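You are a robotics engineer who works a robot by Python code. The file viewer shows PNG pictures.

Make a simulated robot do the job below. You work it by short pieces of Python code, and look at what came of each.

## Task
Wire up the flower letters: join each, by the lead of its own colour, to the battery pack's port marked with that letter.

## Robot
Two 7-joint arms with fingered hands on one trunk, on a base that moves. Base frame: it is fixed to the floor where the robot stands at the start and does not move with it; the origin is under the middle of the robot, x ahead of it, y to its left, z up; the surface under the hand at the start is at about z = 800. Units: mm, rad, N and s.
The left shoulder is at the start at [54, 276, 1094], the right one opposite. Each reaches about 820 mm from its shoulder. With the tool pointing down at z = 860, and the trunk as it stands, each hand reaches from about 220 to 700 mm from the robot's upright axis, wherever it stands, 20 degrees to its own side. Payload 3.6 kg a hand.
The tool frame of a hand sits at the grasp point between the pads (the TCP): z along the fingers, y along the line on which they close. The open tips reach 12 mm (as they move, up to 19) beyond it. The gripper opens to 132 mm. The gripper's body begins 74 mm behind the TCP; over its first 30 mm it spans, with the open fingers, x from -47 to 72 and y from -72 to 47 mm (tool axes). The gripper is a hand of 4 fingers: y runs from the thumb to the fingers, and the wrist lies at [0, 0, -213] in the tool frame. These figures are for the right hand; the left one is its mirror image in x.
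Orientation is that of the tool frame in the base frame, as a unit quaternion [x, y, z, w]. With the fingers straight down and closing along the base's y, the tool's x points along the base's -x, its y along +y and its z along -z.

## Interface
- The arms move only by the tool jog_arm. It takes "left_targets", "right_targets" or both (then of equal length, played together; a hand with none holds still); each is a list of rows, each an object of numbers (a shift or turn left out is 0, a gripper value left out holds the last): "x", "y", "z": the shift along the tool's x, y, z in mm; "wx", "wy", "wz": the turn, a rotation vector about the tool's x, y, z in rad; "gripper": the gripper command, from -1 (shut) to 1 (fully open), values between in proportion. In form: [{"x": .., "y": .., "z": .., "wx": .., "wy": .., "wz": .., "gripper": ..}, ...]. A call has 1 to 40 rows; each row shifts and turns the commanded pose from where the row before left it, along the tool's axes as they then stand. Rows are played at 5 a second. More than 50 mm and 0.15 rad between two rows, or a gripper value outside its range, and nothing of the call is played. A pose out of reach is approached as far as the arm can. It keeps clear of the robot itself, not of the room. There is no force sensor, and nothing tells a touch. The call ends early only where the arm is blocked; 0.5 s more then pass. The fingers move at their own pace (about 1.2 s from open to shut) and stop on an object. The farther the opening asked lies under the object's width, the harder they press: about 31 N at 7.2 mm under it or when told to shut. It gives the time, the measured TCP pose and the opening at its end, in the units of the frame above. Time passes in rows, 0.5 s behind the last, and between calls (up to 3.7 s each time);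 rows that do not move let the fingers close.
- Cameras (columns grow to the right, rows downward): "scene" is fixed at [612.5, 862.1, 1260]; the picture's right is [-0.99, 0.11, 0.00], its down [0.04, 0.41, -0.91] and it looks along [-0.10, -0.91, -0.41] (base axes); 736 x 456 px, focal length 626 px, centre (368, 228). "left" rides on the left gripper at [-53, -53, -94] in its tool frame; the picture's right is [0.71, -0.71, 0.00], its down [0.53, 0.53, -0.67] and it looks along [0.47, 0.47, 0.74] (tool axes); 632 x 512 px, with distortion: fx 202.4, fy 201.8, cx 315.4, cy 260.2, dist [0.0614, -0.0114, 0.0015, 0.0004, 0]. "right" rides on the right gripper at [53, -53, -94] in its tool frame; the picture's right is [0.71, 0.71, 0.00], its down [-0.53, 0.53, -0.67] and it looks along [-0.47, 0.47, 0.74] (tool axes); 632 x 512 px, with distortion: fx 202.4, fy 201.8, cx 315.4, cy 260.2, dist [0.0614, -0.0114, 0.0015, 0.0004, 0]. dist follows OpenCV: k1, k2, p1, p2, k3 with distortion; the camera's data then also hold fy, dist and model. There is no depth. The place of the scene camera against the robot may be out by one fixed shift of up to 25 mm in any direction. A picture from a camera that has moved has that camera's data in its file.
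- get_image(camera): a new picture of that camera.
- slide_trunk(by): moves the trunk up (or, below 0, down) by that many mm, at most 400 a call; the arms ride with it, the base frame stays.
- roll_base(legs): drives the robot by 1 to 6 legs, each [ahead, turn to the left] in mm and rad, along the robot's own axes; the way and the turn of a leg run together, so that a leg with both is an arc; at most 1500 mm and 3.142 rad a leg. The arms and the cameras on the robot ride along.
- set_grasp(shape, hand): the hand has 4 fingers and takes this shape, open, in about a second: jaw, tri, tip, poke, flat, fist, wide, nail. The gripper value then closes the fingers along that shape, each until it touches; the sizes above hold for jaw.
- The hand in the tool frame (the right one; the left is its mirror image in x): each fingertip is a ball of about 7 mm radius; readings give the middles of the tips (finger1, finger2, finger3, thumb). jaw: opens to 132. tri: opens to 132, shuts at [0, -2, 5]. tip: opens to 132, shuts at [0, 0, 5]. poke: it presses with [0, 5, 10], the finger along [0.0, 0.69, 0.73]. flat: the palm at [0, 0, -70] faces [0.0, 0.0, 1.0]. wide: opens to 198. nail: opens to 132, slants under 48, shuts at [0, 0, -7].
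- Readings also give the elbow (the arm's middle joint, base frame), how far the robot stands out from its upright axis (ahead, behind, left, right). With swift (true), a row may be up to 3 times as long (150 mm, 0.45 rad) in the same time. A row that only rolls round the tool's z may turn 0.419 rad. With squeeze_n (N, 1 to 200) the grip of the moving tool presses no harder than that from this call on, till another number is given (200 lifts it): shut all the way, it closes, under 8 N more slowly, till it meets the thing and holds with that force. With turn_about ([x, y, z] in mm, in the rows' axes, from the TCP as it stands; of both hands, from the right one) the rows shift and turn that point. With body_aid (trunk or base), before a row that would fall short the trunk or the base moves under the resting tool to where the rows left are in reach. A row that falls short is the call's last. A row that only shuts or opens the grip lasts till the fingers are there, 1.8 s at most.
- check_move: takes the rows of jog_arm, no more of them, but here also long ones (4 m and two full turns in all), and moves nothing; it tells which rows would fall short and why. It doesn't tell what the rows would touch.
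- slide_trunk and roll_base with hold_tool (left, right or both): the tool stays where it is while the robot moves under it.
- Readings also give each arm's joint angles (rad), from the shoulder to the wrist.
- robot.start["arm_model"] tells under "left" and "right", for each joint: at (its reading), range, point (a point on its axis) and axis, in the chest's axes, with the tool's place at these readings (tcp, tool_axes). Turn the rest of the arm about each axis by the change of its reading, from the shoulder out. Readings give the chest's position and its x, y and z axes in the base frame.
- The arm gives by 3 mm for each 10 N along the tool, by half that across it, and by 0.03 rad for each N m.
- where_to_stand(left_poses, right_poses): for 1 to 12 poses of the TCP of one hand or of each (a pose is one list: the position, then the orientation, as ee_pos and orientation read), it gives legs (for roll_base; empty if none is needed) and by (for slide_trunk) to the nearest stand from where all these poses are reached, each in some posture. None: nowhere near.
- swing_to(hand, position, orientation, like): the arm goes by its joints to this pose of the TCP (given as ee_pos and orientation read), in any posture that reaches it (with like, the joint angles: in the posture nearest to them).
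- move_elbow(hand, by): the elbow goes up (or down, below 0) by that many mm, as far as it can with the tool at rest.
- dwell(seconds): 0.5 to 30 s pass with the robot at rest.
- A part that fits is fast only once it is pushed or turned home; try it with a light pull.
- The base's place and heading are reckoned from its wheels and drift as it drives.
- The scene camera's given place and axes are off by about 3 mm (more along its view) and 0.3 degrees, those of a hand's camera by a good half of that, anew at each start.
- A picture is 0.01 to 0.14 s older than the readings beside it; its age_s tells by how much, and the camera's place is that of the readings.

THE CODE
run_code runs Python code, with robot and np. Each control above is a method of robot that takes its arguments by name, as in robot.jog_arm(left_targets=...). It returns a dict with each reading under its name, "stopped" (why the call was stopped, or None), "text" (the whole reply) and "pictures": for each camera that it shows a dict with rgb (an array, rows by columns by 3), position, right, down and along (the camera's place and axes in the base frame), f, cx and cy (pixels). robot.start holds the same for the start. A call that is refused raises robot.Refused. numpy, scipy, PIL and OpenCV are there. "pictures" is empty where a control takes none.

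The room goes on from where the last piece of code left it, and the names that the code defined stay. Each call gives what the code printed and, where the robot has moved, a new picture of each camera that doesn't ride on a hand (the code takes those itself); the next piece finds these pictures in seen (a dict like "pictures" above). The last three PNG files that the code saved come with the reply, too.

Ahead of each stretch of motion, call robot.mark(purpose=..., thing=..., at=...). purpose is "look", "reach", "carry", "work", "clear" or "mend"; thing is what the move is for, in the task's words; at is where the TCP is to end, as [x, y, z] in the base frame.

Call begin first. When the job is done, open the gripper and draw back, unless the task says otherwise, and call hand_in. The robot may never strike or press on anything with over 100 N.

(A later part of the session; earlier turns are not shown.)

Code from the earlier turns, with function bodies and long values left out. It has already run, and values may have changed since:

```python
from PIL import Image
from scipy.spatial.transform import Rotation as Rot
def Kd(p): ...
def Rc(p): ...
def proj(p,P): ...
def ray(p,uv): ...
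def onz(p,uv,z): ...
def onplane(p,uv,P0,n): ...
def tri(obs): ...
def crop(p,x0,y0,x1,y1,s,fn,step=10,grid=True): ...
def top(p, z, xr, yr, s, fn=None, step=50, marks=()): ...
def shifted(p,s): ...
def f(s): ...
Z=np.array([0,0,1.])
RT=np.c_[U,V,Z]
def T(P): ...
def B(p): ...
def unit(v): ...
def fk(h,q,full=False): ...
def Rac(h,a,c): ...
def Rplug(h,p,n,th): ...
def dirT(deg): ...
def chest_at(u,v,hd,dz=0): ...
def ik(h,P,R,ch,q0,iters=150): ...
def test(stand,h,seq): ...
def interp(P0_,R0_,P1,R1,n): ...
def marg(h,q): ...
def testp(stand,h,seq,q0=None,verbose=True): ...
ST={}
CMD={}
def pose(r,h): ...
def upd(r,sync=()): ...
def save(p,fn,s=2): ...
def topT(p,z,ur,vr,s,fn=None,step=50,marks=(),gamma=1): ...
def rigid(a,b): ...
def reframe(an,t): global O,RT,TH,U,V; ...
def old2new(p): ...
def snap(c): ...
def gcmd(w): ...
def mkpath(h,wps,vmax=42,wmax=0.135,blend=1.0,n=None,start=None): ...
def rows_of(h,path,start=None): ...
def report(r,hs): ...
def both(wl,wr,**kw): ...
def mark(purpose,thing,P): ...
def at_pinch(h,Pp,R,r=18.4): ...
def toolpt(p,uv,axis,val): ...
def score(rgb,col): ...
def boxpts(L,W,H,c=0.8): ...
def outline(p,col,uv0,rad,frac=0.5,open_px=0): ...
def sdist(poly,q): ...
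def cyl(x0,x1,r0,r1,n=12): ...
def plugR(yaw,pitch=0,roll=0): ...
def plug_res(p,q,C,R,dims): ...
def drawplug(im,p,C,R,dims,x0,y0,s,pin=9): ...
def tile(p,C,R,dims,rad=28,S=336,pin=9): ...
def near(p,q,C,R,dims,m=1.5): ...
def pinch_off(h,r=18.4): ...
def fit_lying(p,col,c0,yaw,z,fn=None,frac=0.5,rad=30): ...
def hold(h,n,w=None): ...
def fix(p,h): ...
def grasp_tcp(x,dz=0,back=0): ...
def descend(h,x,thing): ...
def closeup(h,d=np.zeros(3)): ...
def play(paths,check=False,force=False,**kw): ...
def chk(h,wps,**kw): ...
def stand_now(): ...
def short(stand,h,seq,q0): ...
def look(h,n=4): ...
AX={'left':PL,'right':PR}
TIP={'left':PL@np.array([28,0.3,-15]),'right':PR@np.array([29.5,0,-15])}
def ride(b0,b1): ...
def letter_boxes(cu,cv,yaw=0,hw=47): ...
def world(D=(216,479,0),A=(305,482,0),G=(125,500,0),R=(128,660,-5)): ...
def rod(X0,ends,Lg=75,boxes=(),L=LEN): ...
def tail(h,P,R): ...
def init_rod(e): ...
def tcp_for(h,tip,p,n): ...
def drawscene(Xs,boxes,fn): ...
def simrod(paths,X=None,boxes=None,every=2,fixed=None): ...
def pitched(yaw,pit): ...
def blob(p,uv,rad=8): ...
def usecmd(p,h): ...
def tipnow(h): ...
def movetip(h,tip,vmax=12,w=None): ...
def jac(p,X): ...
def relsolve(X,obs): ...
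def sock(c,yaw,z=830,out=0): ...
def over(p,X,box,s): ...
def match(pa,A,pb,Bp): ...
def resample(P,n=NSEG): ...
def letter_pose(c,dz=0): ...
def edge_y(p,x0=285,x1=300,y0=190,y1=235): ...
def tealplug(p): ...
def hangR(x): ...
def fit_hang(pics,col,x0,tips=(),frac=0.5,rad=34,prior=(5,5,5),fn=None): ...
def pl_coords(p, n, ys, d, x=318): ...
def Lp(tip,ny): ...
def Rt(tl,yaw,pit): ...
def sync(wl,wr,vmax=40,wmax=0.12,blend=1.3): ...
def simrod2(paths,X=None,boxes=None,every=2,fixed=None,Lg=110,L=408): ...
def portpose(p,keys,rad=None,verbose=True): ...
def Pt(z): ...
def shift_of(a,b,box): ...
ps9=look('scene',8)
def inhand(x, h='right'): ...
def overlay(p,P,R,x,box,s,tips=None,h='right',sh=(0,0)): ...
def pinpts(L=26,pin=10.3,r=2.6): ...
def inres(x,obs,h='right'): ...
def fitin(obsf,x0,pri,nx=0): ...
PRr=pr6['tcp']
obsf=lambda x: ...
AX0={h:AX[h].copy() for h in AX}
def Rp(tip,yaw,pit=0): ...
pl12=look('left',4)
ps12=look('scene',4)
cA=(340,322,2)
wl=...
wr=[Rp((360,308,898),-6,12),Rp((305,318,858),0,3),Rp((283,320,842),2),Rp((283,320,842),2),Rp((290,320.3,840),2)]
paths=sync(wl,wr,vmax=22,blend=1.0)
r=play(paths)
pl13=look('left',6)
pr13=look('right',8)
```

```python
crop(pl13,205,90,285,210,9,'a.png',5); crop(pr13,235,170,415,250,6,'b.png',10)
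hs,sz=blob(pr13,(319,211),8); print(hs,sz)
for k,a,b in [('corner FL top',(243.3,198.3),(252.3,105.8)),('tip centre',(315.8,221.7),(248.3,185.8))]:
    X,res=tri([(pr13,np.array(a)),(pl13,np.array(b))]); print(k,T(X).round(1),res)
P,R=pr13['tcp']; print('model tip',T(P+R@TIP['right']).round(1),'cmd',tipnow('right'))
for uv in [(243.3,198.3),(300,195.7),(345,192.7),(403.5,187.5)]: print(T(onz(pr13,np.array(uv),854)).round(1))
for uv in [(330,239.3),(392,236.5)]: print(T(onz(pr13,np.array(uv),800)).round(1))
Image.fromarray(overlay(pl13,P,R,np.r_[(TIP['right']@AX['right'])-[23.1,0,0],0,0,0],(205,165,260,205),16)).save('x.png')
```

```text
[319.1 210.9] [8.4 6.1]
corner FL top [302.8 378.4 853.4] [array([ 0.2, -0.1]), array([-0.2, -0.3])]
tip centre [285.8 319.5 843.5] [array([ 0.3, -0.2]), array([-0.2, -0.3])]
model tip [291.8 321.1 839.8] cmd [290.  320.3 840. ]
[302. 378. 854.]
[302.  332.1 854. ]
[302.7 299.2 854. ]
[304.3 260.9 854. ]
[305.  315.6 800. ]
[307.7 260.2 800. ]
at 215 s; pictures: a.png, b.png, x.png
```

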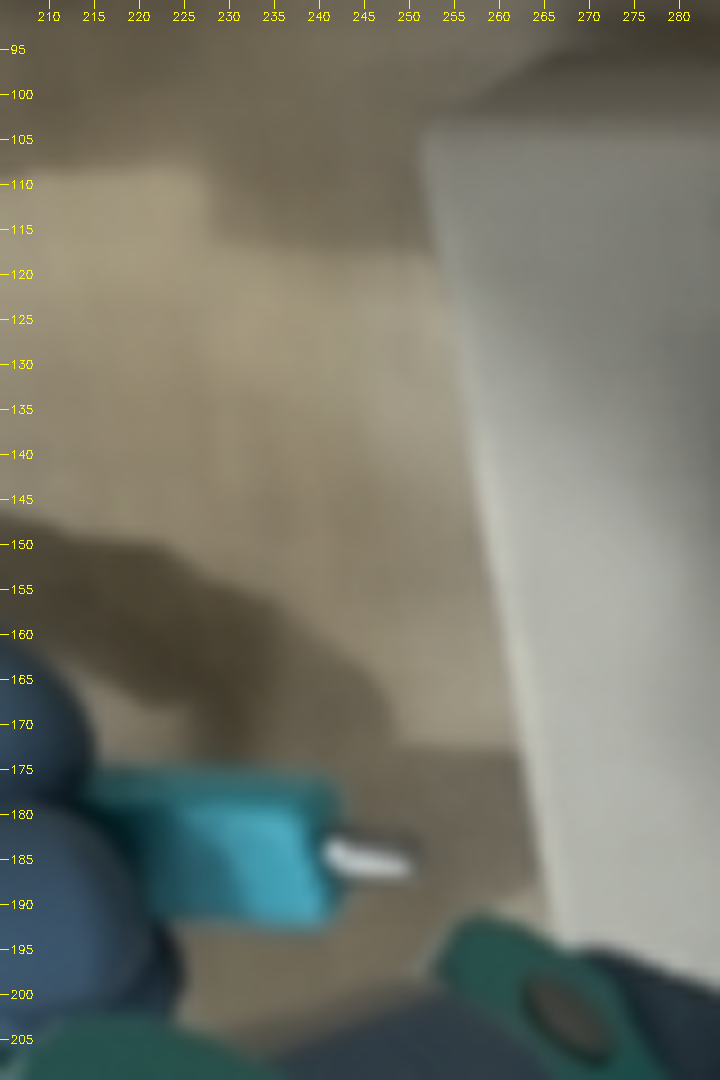

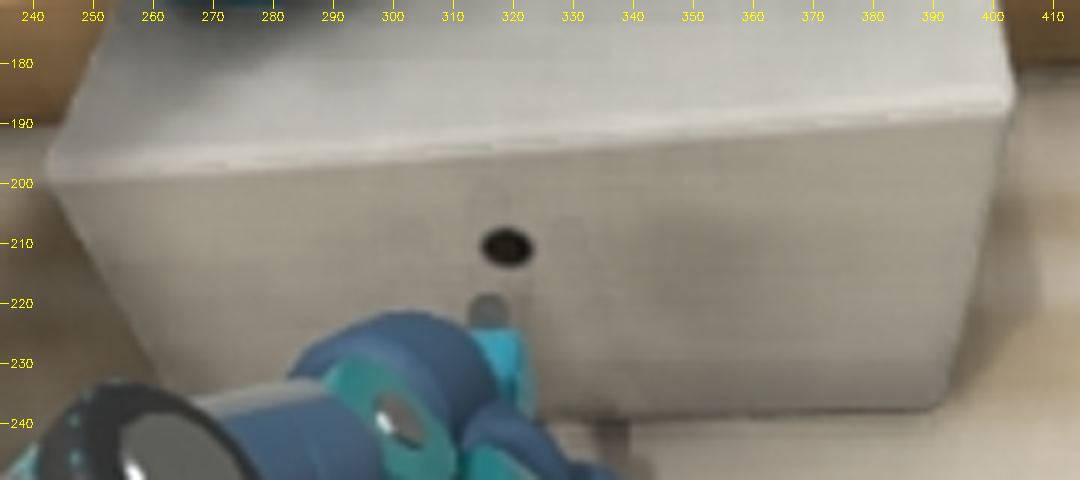

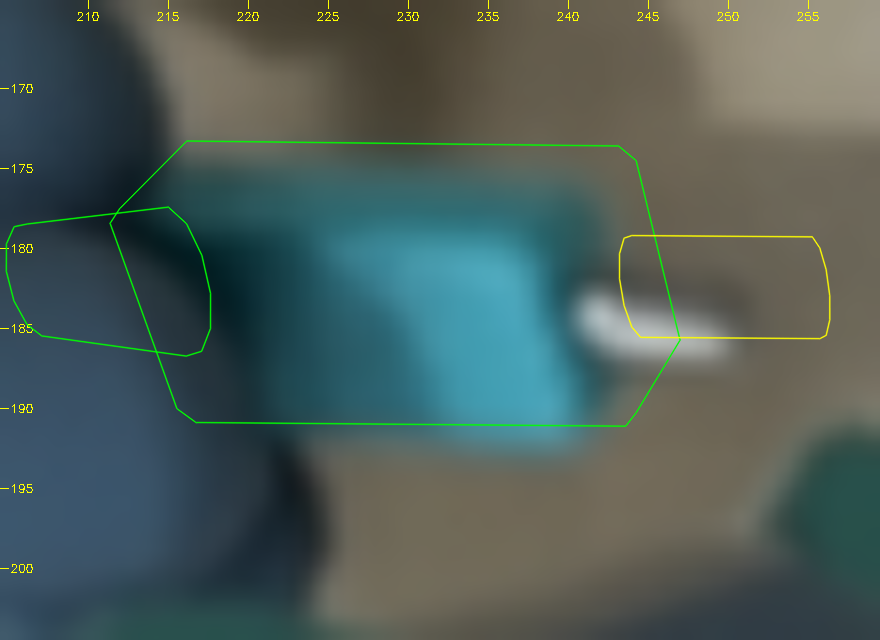

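```python
ft=np.array(ST['r']['right_fingertips']); print(ft)
Image.fromarray(overlay(pl13,P,R,np.r_[(TIP['right']@AX['right'])-[23.1,0,0],0,0,0],(175,150,275,220),11,ft)).save('x.png')
crop(pl13,240,85,370,260,6,'a.png',10)
prs=[look('right',2) for _ in range(4)]; print([T(p['tcp'][0]).round(1) for p in prs],T(pr13['tcp'][0]),T(CMD['right'][0]))
```

```text
[[ -4.5   0.2   5.6]
 [  0.4  11.1   2.7]
 [-16.4  -0.5   3.5]
 [ -0.2  -6.6   7.3]]
[array([252.3, 314.7, 854. ]), array([252.3, 314.7, 854. ]), array([252.3, 314.7, 854. ]), array([252.3, 314.7, 854. ])] [252.3 314.7 854. ] [250.5 313.9 854.2]
at 215 s; pictures: x.png, a.png
```

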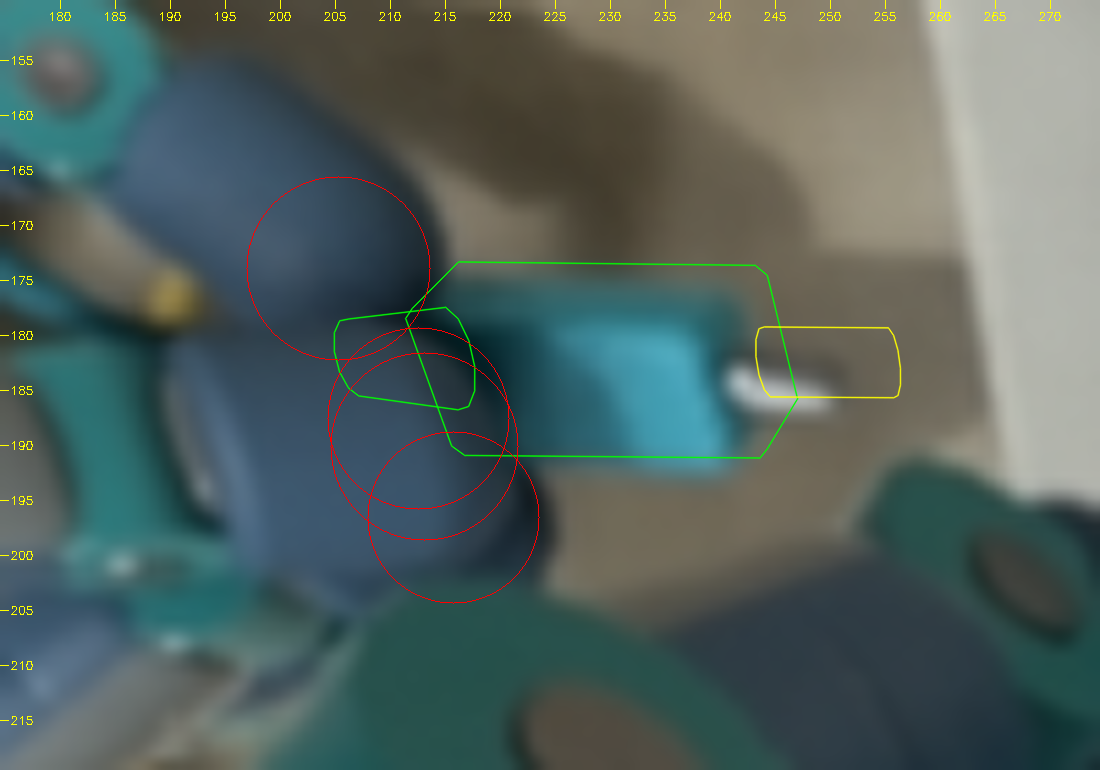

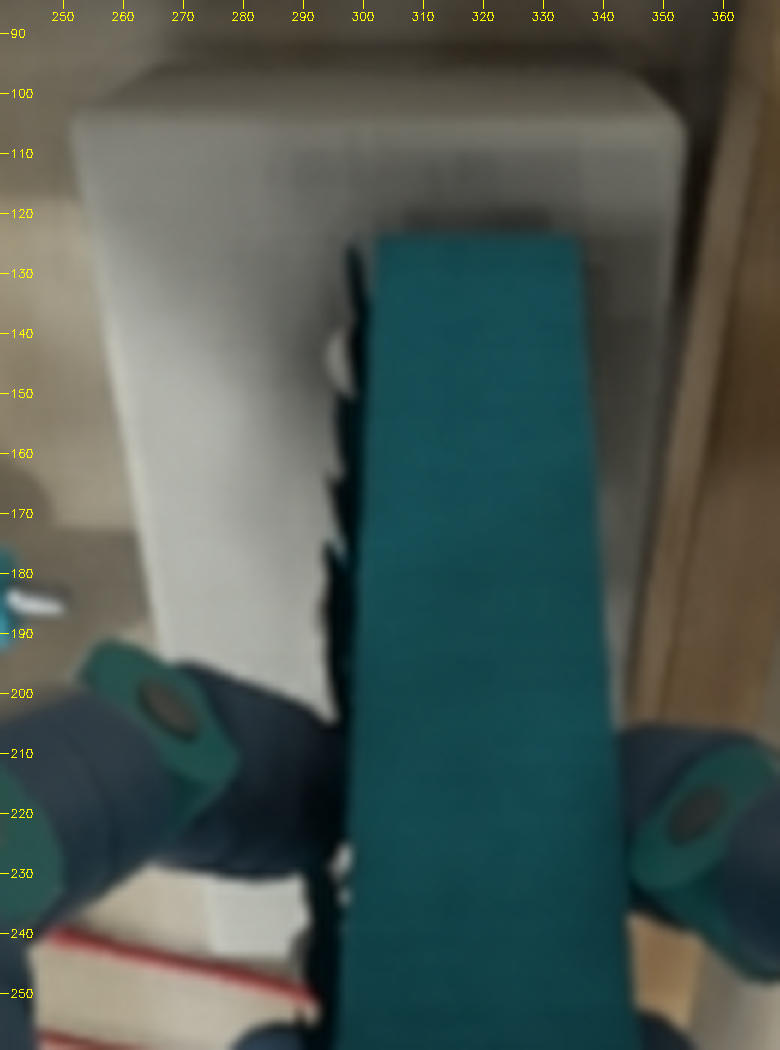

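```python
AXc=AX['right'].copy(); AX['right']=AX0['right']
PR=pr13['tcp']
obsf=lambda x:[(pr13,PR,[(315,224.2),(318,224.3),(321.8,228),(322.6,232),(323.4,237)],[(315.8,218.4),(312.3,222),(319.2,222)],np.zeros(2),1/0.3),
               (pl13,PR,[(220,174.6),(230,175.0),(238,175.7),(242.4,180),(242.8,188),(225,191.8),(232,192.3),(238.5,192.7)],[(251.5,184.7),(247,181.3),(247,187.5)],x[8:10],1/0.4),
               (ps9,PRr,[(233.4,184.1),(237,183.3),(231.2,180.5),(232.5,177),(237,174.7)],[(228.2,180.5),(229.8,178.9),(229.8,181.9)],x[6:8],1/0.8)]
xT2=fitin(obsf,np.array([9,1,-17,-5.5,18,-11,-0.8,-1.0,0,0]),np.array([5,2,5,3,6,4,1.5,1.5,0.7,0.7]))
Image.fromarray(np.hstack([overlay(ps9,*PRr,xT2[:6],(222,160,262,200),14,sh=xT2[6:8]),overlay(pr13,*PR,xT2[:6],(295,210,335,290),7),overlay(pl13,*PR,xT2[:6],(205,165,260,205),14,sh=xT2[8:10])])).save('x.png')
c,M=inhand(xT2[:6]); AX['right']=M; TIP['right']=c+M[:,0]*23.3
print('tip',T(PR[0]+PR[1]@TIP['right']).round(1),'axis',((PR[1]@M[:,0])@RT).round(3))
for uf in (302.5,304,305.5): print(uf,T(onplane(pr13,hs,B([uf,319,0]),dirT(1.5))).round(1))
for uv in [(251.8,106),(256.5,140),(262,170),(266,192)]: print(T(onz(pl13,np.array(uv),853.5)).round(1))
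```

```text
[  9.7   1.6 -16.4  -7.8  18.5 -14.4  -0.9   0.6  -0.3   0.2] sd [0.3 0.2 0.7 0.9 1.1 1.8 0.4 0.5 0.6 0.4] tip [ 31.6  -1.4 -23.7] res [ 1.1  0.3  0.1 -0.7  0.4 -1.1 -0.5 -0.3  0.1  0.2 -0.6  2.1 -0.2 -0.5
  0.1  0.4 -2.1  0.   0.3  0.2 -0.7  0.3 -0.7 -0.7  0.2 -0.1 -0.2]
tip [289.6 320.2 842.1] axis [ 1. -0. -0.]
302.5 [302.5 320.1 838.3]
304 [304.  320.5 836.9]
305.5 [305.5 320.9 835.6]
[302.5 378.1 853.5]
[302.2 358.4 853.5]
[302.9 337.2 853.5]
[303.6 318.6 853.5]
at 215 s; pictures: x.png
```

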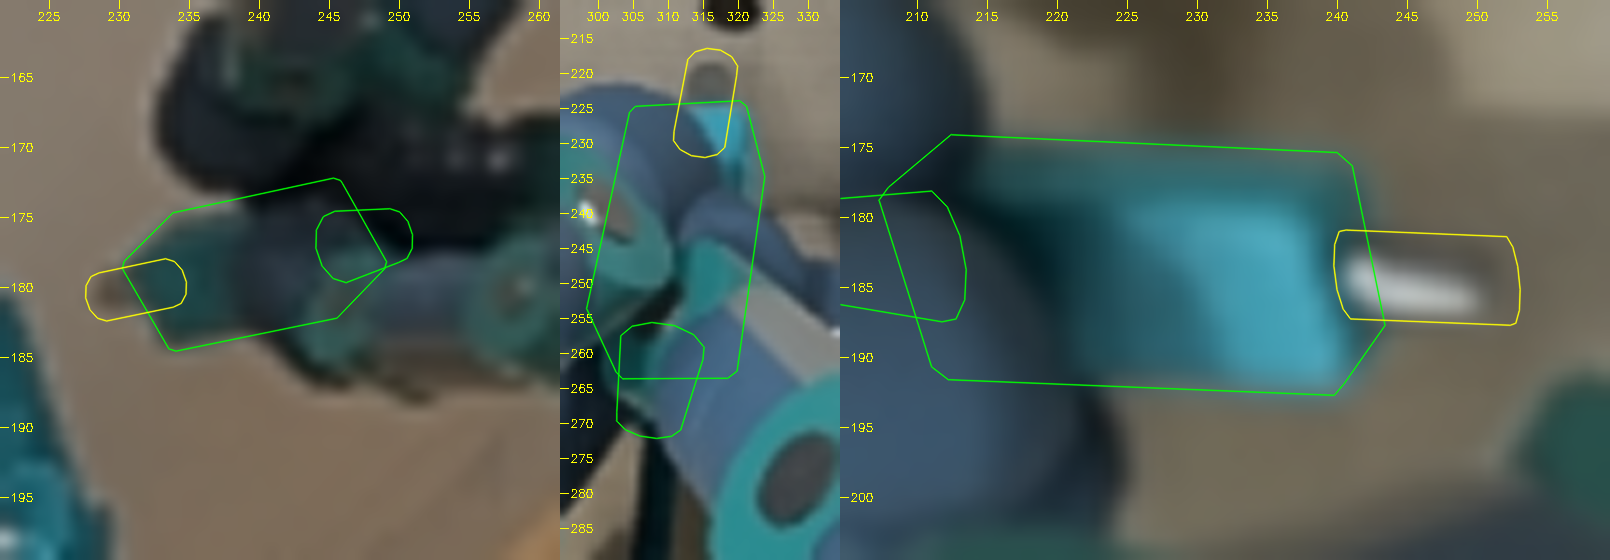

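```python
t0=tipnow('right'); tip=t0+np.array([10.5,0.2,-5.3]); Rr=Rot.from_euler('z',1.3,degrees=True).as_matrix()@CMD['right'][1]
Pr=B(tip)-Rr@TIP['right']; PL_,RL_=CMD['left']
mark('carry',"teal plug to A's socket",Pr)
r=play(sync([(PL_+Z*4.5,RL_)],[(Pr,Rr)],vmax=6,blend=0.8)); report(r,['left','right'])
```

```text
left tcp [349.5 321.9 934.8] err [-0.5 -0.5  8.3] rot [-6. -1. -5.] gap 39.3 q [ 1.7   0.39 -1.22  0.71 -1.56  1.67  1.59] el [ 124.  504. 1122.]
right tcp [261.2 314.9 847.1] err [ 0.1  1.6 -1.8] rot [-4.  1.  0.] gap 1.4 q [ 1.83  0.08 -2.07  1.64  0.23 -1.37 -1.37] el [  55.   78. 1110.]
left tcp [349.5 321.9 934.8] err [-0.5 -0.5  8.3] rot [-6. -1. -5.] gap 39.3 q [ 1.7   0.39 -1.22  0.71 -1.56  1.67  1.59] el [ 124.  504. 1122.]
right tcp [261.2 314.9 847.1] err [ 0.1  1.6 -1.8] rot [-4.  1.  0.] gap 1.4 q [ 1.83  0.08 -2.07  1.64  0.23 -1.37 -1.37] el [  55.   78. 1110.]
at 217 s; pictures: scene
```

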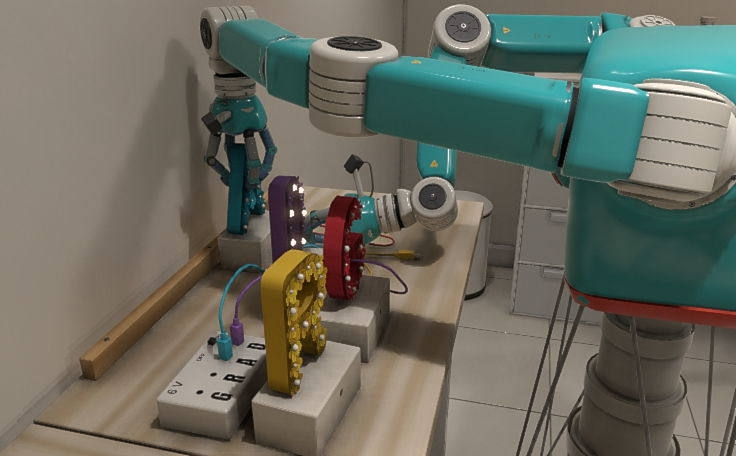

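```python
pl14=look('left',8); pr14=look('right',8)
crop(pr14,295,195,340,245,18,'a.png',5); crop(pl14,225,160,280,205,18,'b.png',5)
PR=pr14['tcp']; print('tip',T(PR[0]+PR[1]@TIP['right']).round(1),tipnow('right'))
```

```text
tip [298.6 321.1 836.3] [298.3 319.5 836.9]
at 217 s; pictures: a.png, b.png
```

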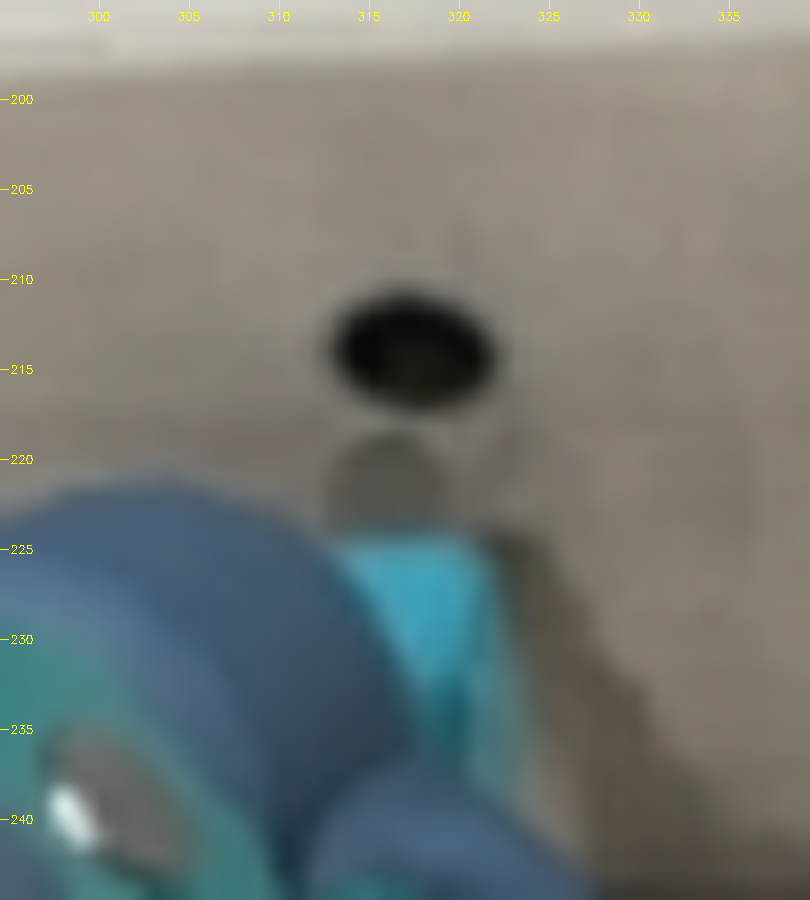

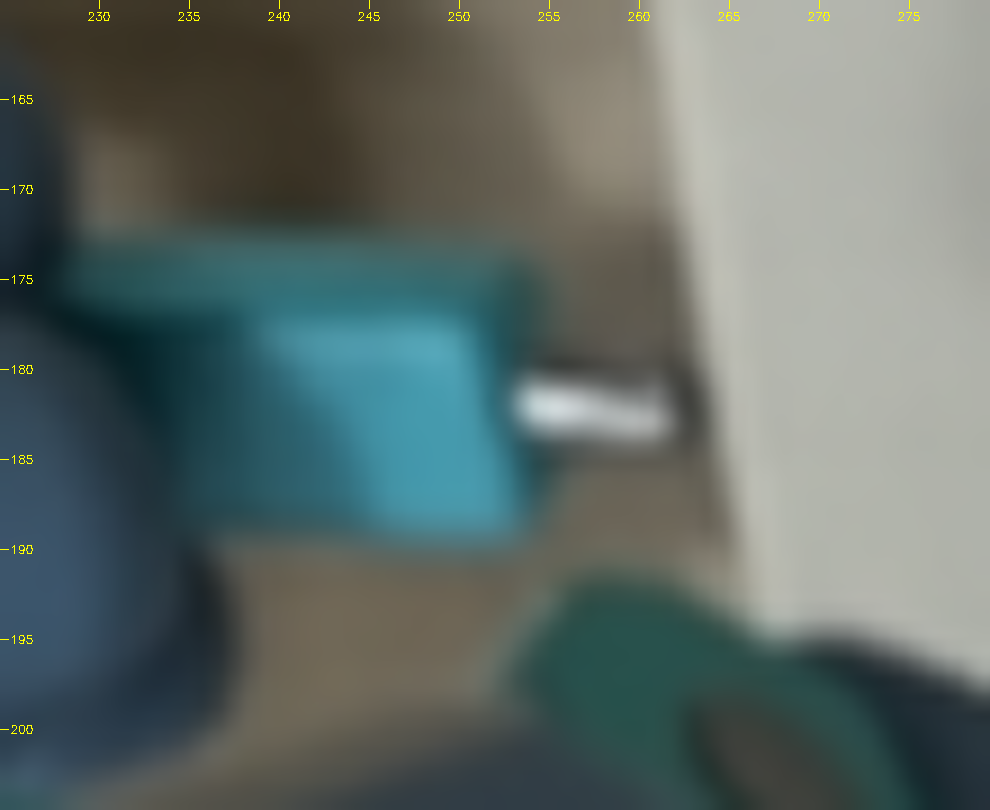

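```python
hs,sz=blob(pr14,(317.5,214),6); print(hs,sz)
Xc,res=tri([(pr14,np.array([316.0,221.8])),(pl14,np.array([260.8,182.2]))]); print('tip centre',T(Xc).round(1),res)
e=np.array([T(onz(pl14,np.array(uv),853.5)) for uv in [(260.4,160),(262.3,173),(264.9,190)]]); print(e.round(1))
uf=e[-1,0]; 
for u_ in (uf-0.7,uf,uf+0.7):
    S=onplane(pr14,hs,B([u_,320,0]),dirT(1.5)); print(T(S).round(1),((S-Xc)@RT).round(1))
print(T(onz(pr14,np.array([317,197.0]),853.5)))
```

```text
[317.5 214.2] [8.4 5.8]
tip centre [295.8 320.6 836.5] [array([ 0.3, -0.2]), array([-0.2, -0.3])]
[[302.8 344.7 853.5]
 [302.8 334.8 853.5]
 [302.8 320.4 853.5]]
[302.1 320.4 837.9] [ 6.3 -0.2  1.4]
[302.8 320.6 837.3] [7.  0.  0.7]
[303.5 320.8 836.6] [7.7 0.2 0.1]
[302.1 318.4 853.5]
at 217 s; pictures: none, as the robot has not moved
```

```python
t0=tipnow('right')+np.array([0,0,0.7]); Rr=CMD['right'][1]; dA=dirT(1.3)@RT
def Pi(s): return B(t0+dA*s)-Rr@TIP['right']
mark('work',"teal plug into A's socket",Pi(17.5))
r=play({'right':[(Pi(s),Rr,0) for s in (1.5,3.5,6,8.5,11)]}); report(r,['left','right'])
pl15=look('left',4); pr15=look('right',4)
Image.fromarray(np.hstack([crop(pr15,295,195,340,245,14,'x.png',5),crop(pl15,225,160,280,210,14,'x.png',5)])).save('x.png')
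```

```text
right tcp [273.6 316.6 849.1] err [ 1.5  3.  -0.5] rot [-4.  1. -3.] gap 0.4 q [ 1.83  0.08 -2.07  1.59  0.23 -1.33 -1.38] el [  57.   79. 1111.]
left tcp [349.5 321.9 934.8] err [-0.5 -0.5  8.3] rot [-6. -1. -5.] gap 39.3 q [ 1.7   0.39 -1.22  0.71 -1.56  1.67  1.59] el [ 124.  504. 1122.]
right tcp [273.6 316.6 849.1] err [ 1.5  3.  -0.5] rot [-4.  1. -3.] gap 0.4 q [ 1.83  0.08 -2.07  1.59  0.23 -1.33 -1.38] el [  57.   79. 1111.]
at 218 s; pictures: scene, x.png
```

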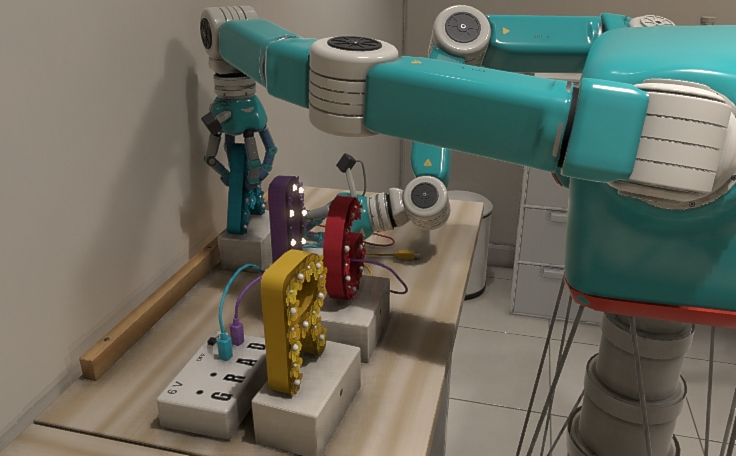

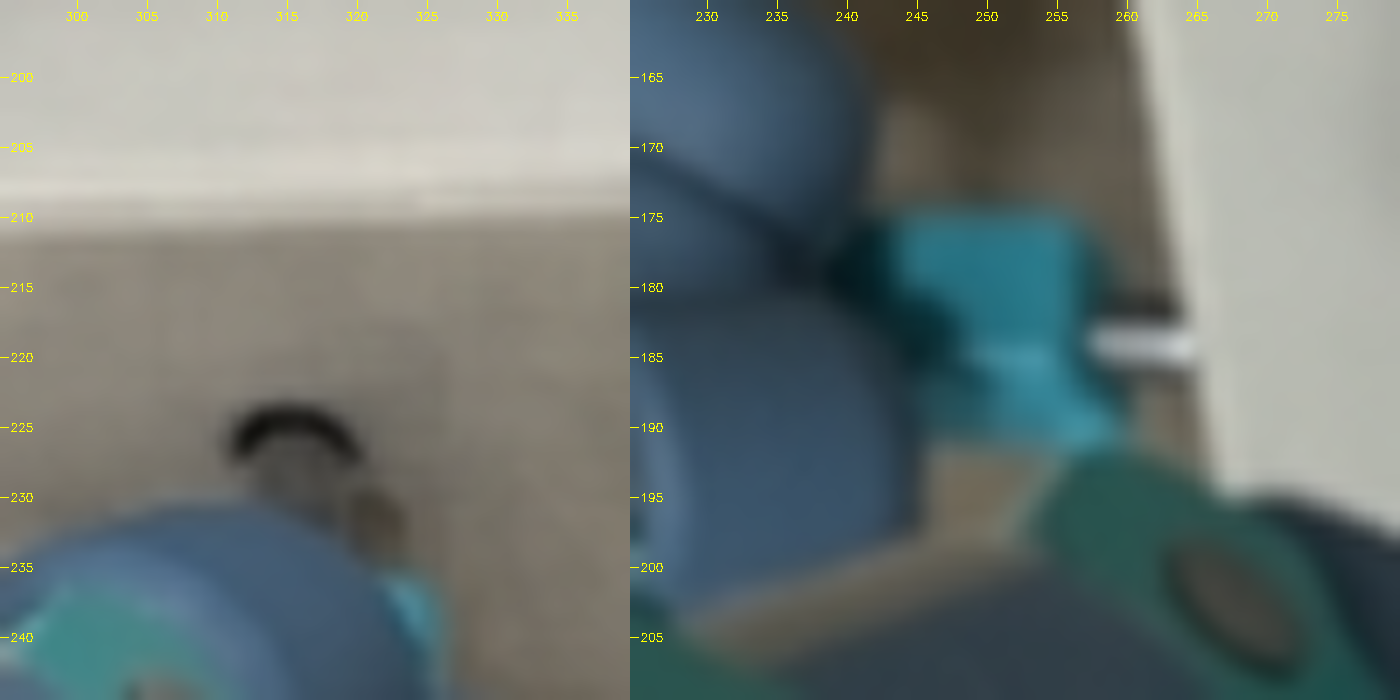

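```python
pl15=look('left',8); pr15=look('right',8)
ft=np.array(ST['r']['right_fingertips']); print(ft,(ft@AX0['right']).round(1))
crop(pr15,265,200,375,370,7,'a.png',10); crop(pl15,130,120,280,240,8,'b.png',10)
```

```text
[[-13.7   0.6   0.4]
 [  0.1   4.8  -1.2]
 [-17.9  -0.2   4.6]
 [ -0.1   0.1   3.8]] [[ -5.2   9.3  -8.7]
 [ -2.8  -3.5  -2.1]
 [ -3.   12.8 -13. ]
 [  3.1   0.   -2.2]]
at 218 s; pictures: a.png, b.png
```

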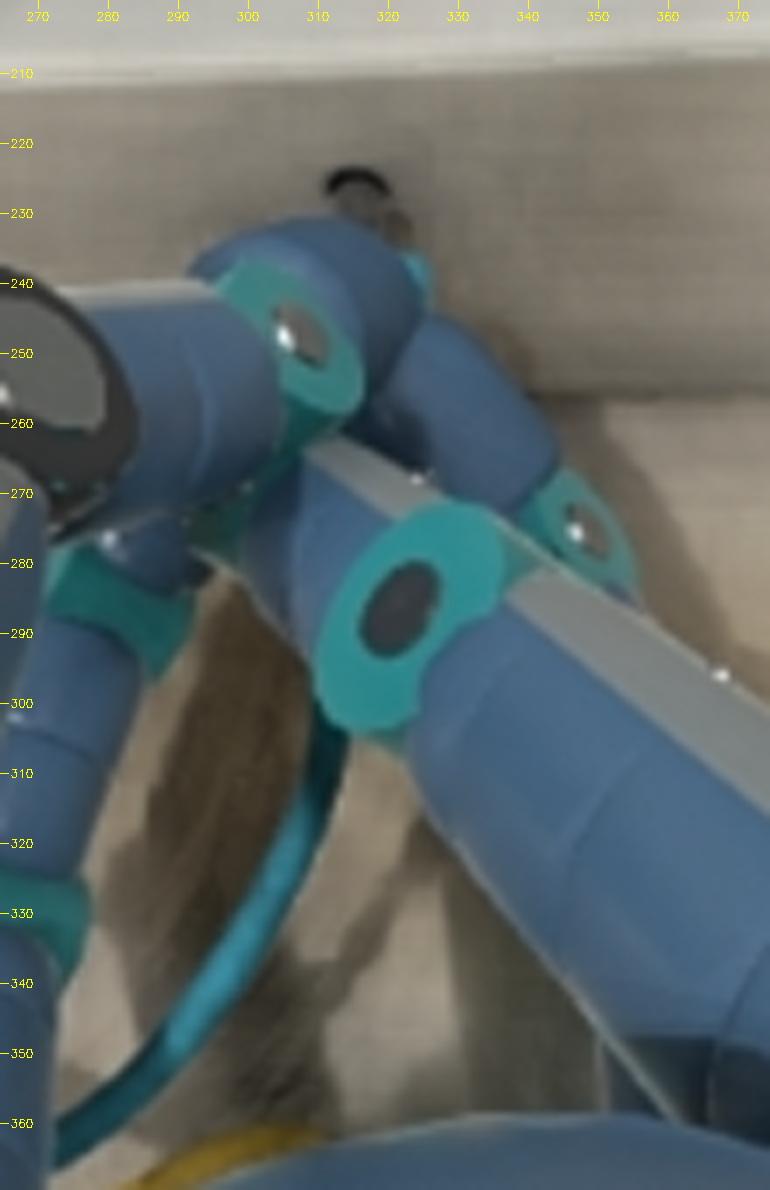

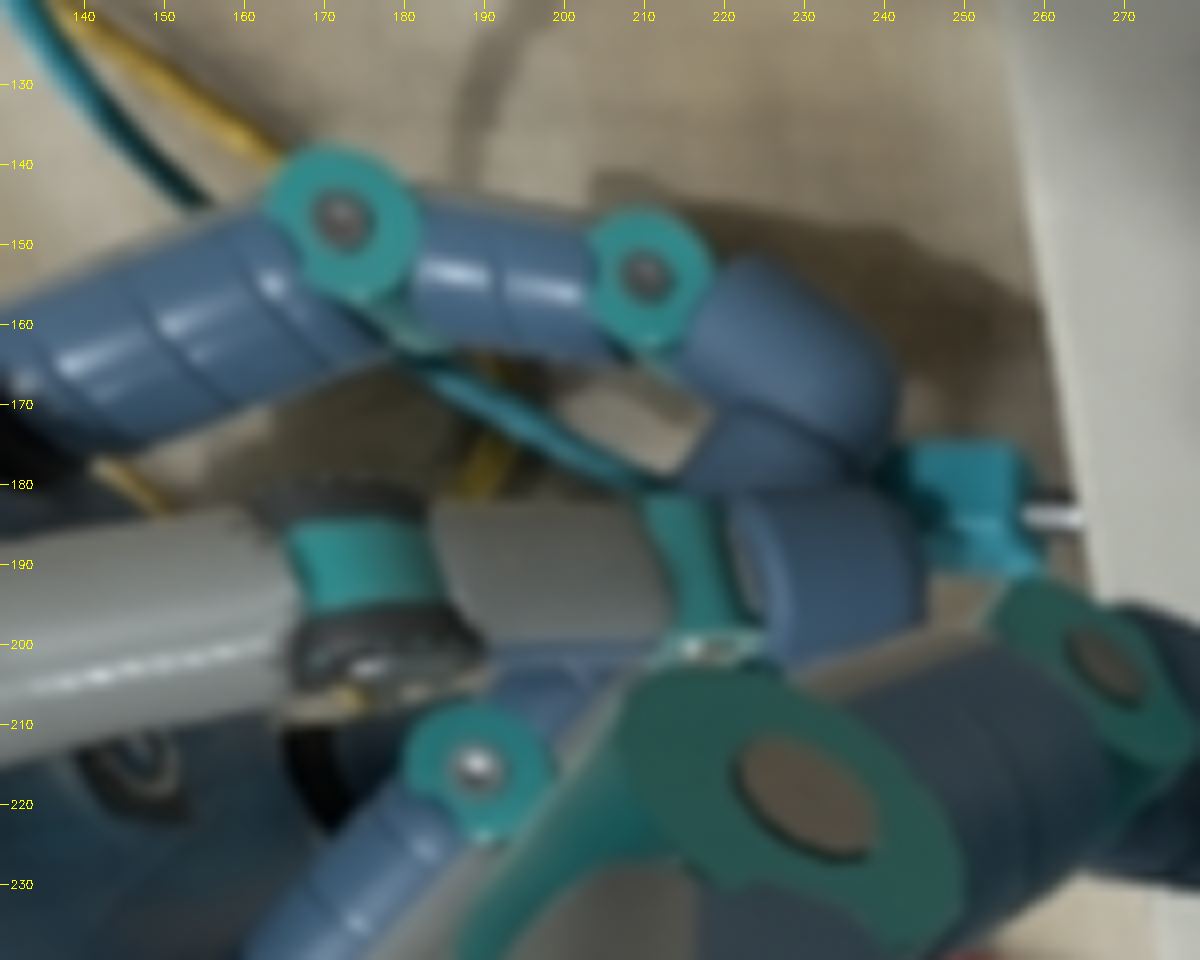

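```python
from scipy.interpolate import splprep,splev
def curve3(pa,A,pb,Bp):
    tck,_=splprep(np.array(Bp,float).T,s=0,k=min(3,len(Bp)-1)); Q=np.array(splev(np.linspace(-0.25,1.25,300),tck)).T; out=[]
    for a in A:
        best=min(((np.abs(np.array(tri([(pa,np.array(a,float)),(pb,q)])[1])).sum(),i) for i,q in enumerate(Q))); X,res=tri([(pa,np.array(a,float)),(pb,Q[best[1]])]); out.append(X)
        print(a,T(X).round(1),'match',Q[best[1]].round(1),round(best[0],1))
    return np.array(out)
curve3(pl15,[(208,179.5),(200,176),(190,170.5),(182,165.5)],pr15,[(312.5,300),(309,315),(301.5,333),(292,347.5),(275,362)])
P,R=pr15['tcp']
for nm,t in zip(('f1','f2','f3','th'),ft): print(nm,T(P+R@t).round(1))
print('socket',T(onplane(pr15,np.array([315.4,227.]),B([302.8,320,0]),dirT(1.5))).round(1))
print('corner',[ (T(X).round(1),res) for X,res in [tri([(pr15,np.array([325.5,237.])),(pl15,np.array([259.5,191.]))])]])
g=lambda p,b,s:(255*(crop(p,*b,s,'x.png',5)/255.)**0.7).astype(np.uint8)
Image.fromarray(np.hstack([g(pl14,(225,165,275,200),18),g(pl15,(225,165,275,200),18)])).save('x.png')
```

```text
(208, 179.5) [242.5 316.3 826. ] match [309.3 313.9] 0.0
(200, 176) [234.9 318.5 823.9] match [304.3 327.2] 0.0
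(190, 170.5) [226.3 322.5 822. ] match [295.7 342.6] 0.0
(182, 165.5) [220.5 326.6 821.5] match [287.1 352.9] 0.0
f1 [269.7 324.3 841.8]
f2 [271.7 310.8 846.7]
f3 [272.6 328.8 839.1]
th [276.8 314.7 849.1]
socket [302.8 319.6 838. ]
corner [(array([293.8, 311.6, 837.2]), [array([-0.6,  0.3]), array([0.3, 0.4])])]
at 218 s; pictures: x.png
```

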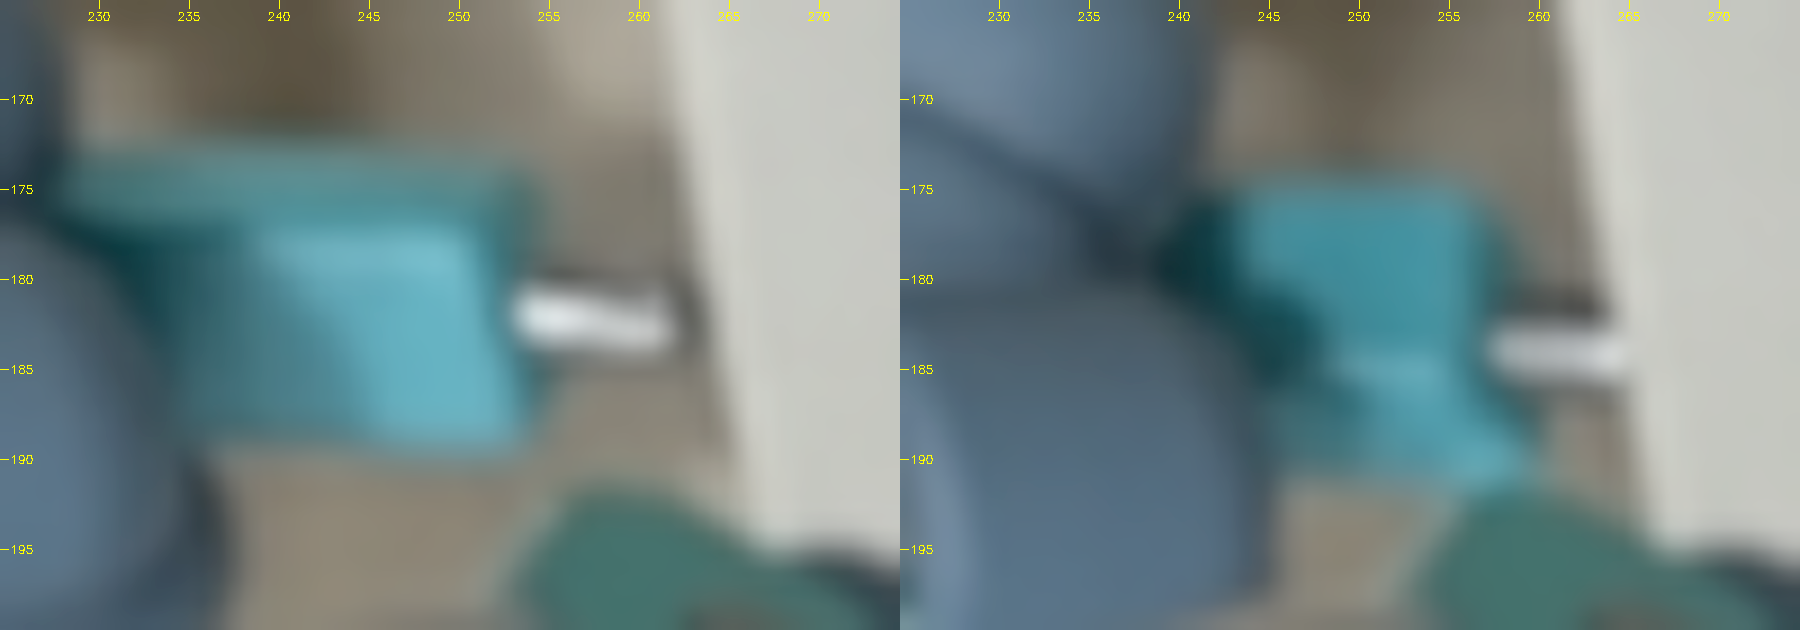

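```python
crop(pl15,90,0,250,230,5,'a.png',10); crop(pr15,120,230,330,400,5,'b.png',10)
for nm,a,b in [('f3 DIP',(210.3,154),(277,287)),('f3 PIP',(172,147),(266,330))]:
    X,res=tri([(pl15,np.array(a,float)),(pr15,np.array(b,float))]); print(nm,T(X).round(1),res,((X-P)@R).round(1))
curve3(pl15,[(113,50),(115,80),(119,105)],pr15,[(138,261),(155,266),(172,280),(188,297),(200,312)])
```

```text
f3 DIP [255.6 340.  831.7] [array([1.3, 1.2]), array([-1.7,  0.9])] [-35.6   0.2  -7.9]
f3 PIP [227.1 341.8 831.1] [array([5. , 3.7]), array([-6.3,  3.6])] [-45.3   1.7 -34.7]
(113, 50) [242.6 399.2 876.1] match [120.6 264.5] 0.0
(115, 80) [240.4 388.  881.7] match [126.  262.6] 0.2
(119, 105) [238.9 378.  885.7] match [134.4 261.1] 0.0
at 218 s; pictures: a.png, b.png
```

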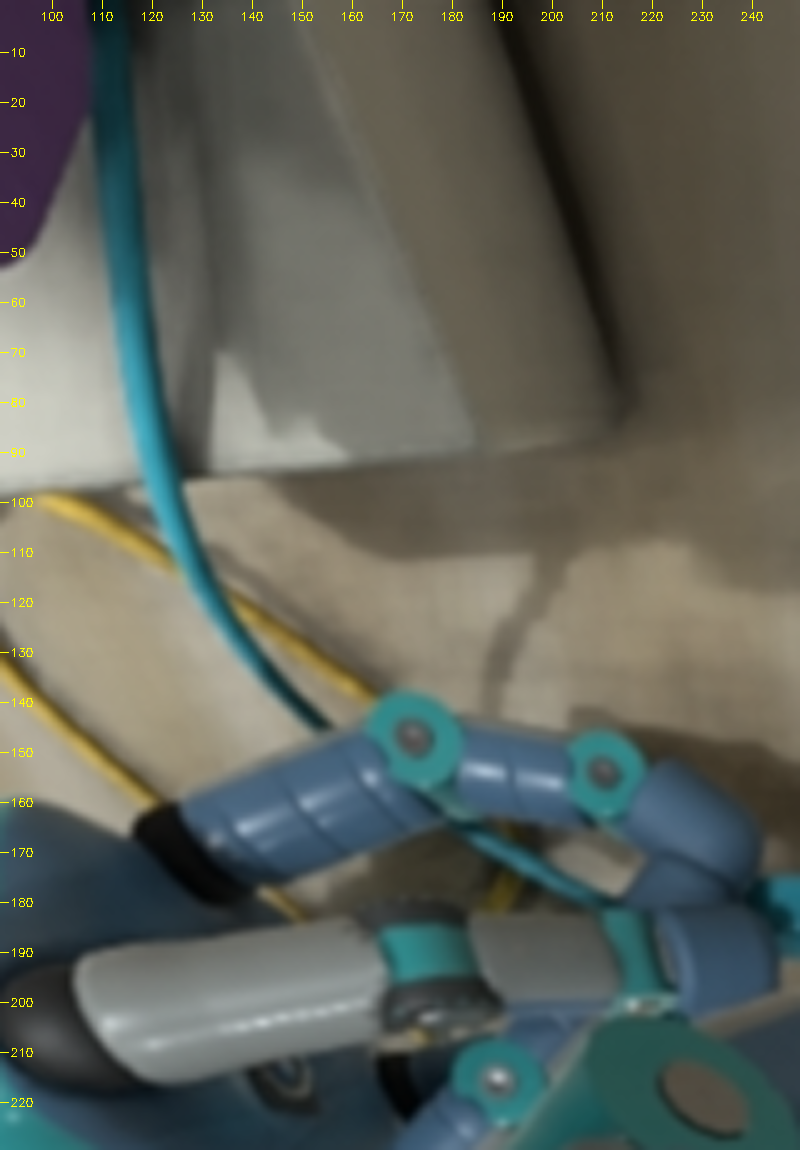

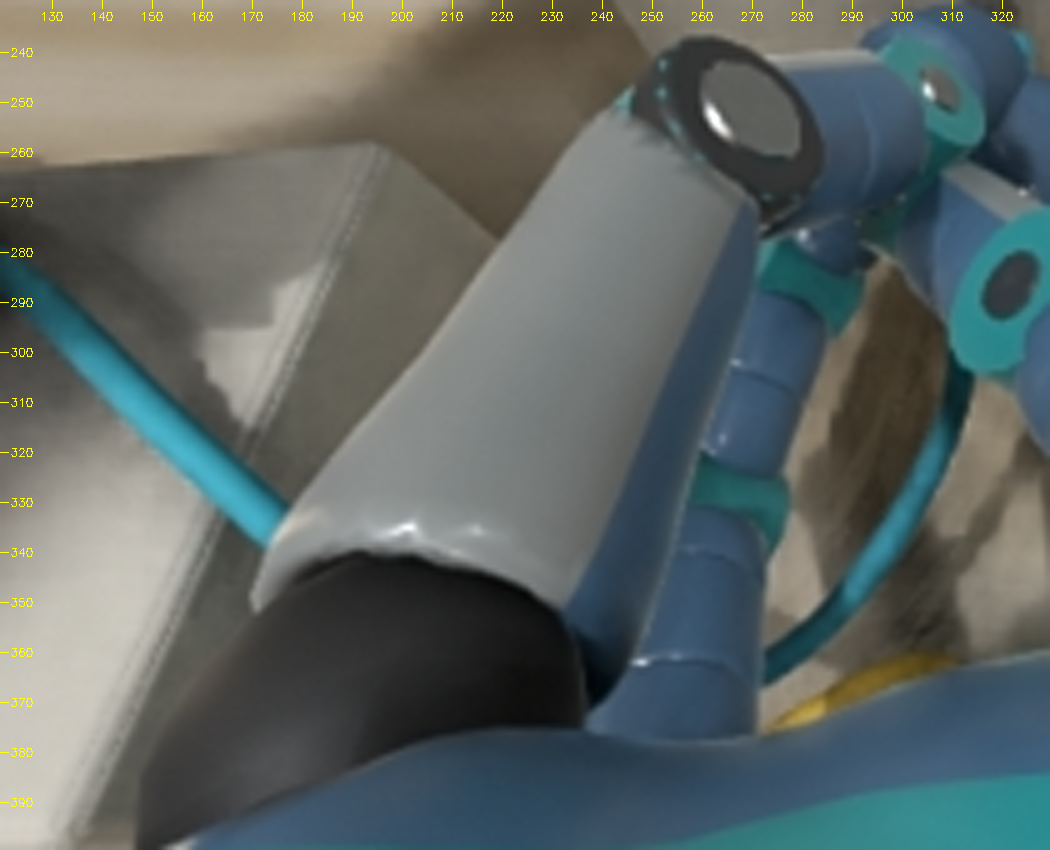

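```python
P,R=CMD['right']
mark('mend','teal plug, slipped in the fingers',P+Z*2)
r=play({'right':[(P+Z*0.7,R,8),(P+Z*1.4,R,16),(P+Z*2,R,24),(P+Z*2,R,30),(P+Z*2,R,35)]}); report(r,['right'])
```

```text
right tcp [271.8 313.8 849.8] err [-0.2  0.3 -1.8] rot [-4. -1.  1.] gap 33.3 q [ 1.83  0.09 -2.07  1.6   0.23 -1.33 -1.38] el [  57.   77. 1113.]
right tcp [271.8 313.8 849.8] err [-0.2  0.3 -1.8] rot [-4. -1.  1.] gap 33.3 q [ 1.83  0.09 -2.07  1.6   0.23 -1.33 -1.38] el [  57.   77. 1113.]
at 221 s; pictures: scene
```

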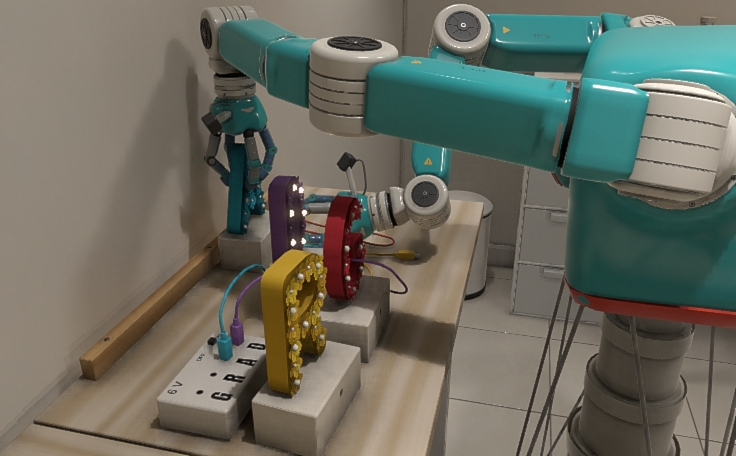

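```python
pl16=look('left',8); pr16=look('right',8)
ft=np.array(ST['r']['right_fingertips']); print(ft)
crop(pr16,265,200,375,370,7,'a.png',10); crop(pl16,130,120,280,240,8,'b.png',10); save(pr16,'c.png')
```

```text
[[ 23.9   0.    5. ]
 [ -0.4  24.4   4.5]
 [-23.5   0.5   4.8]
 [ -0.7 -24.1   4.6]]
at 221 s; pictures: a.png, b.png, c.png
```

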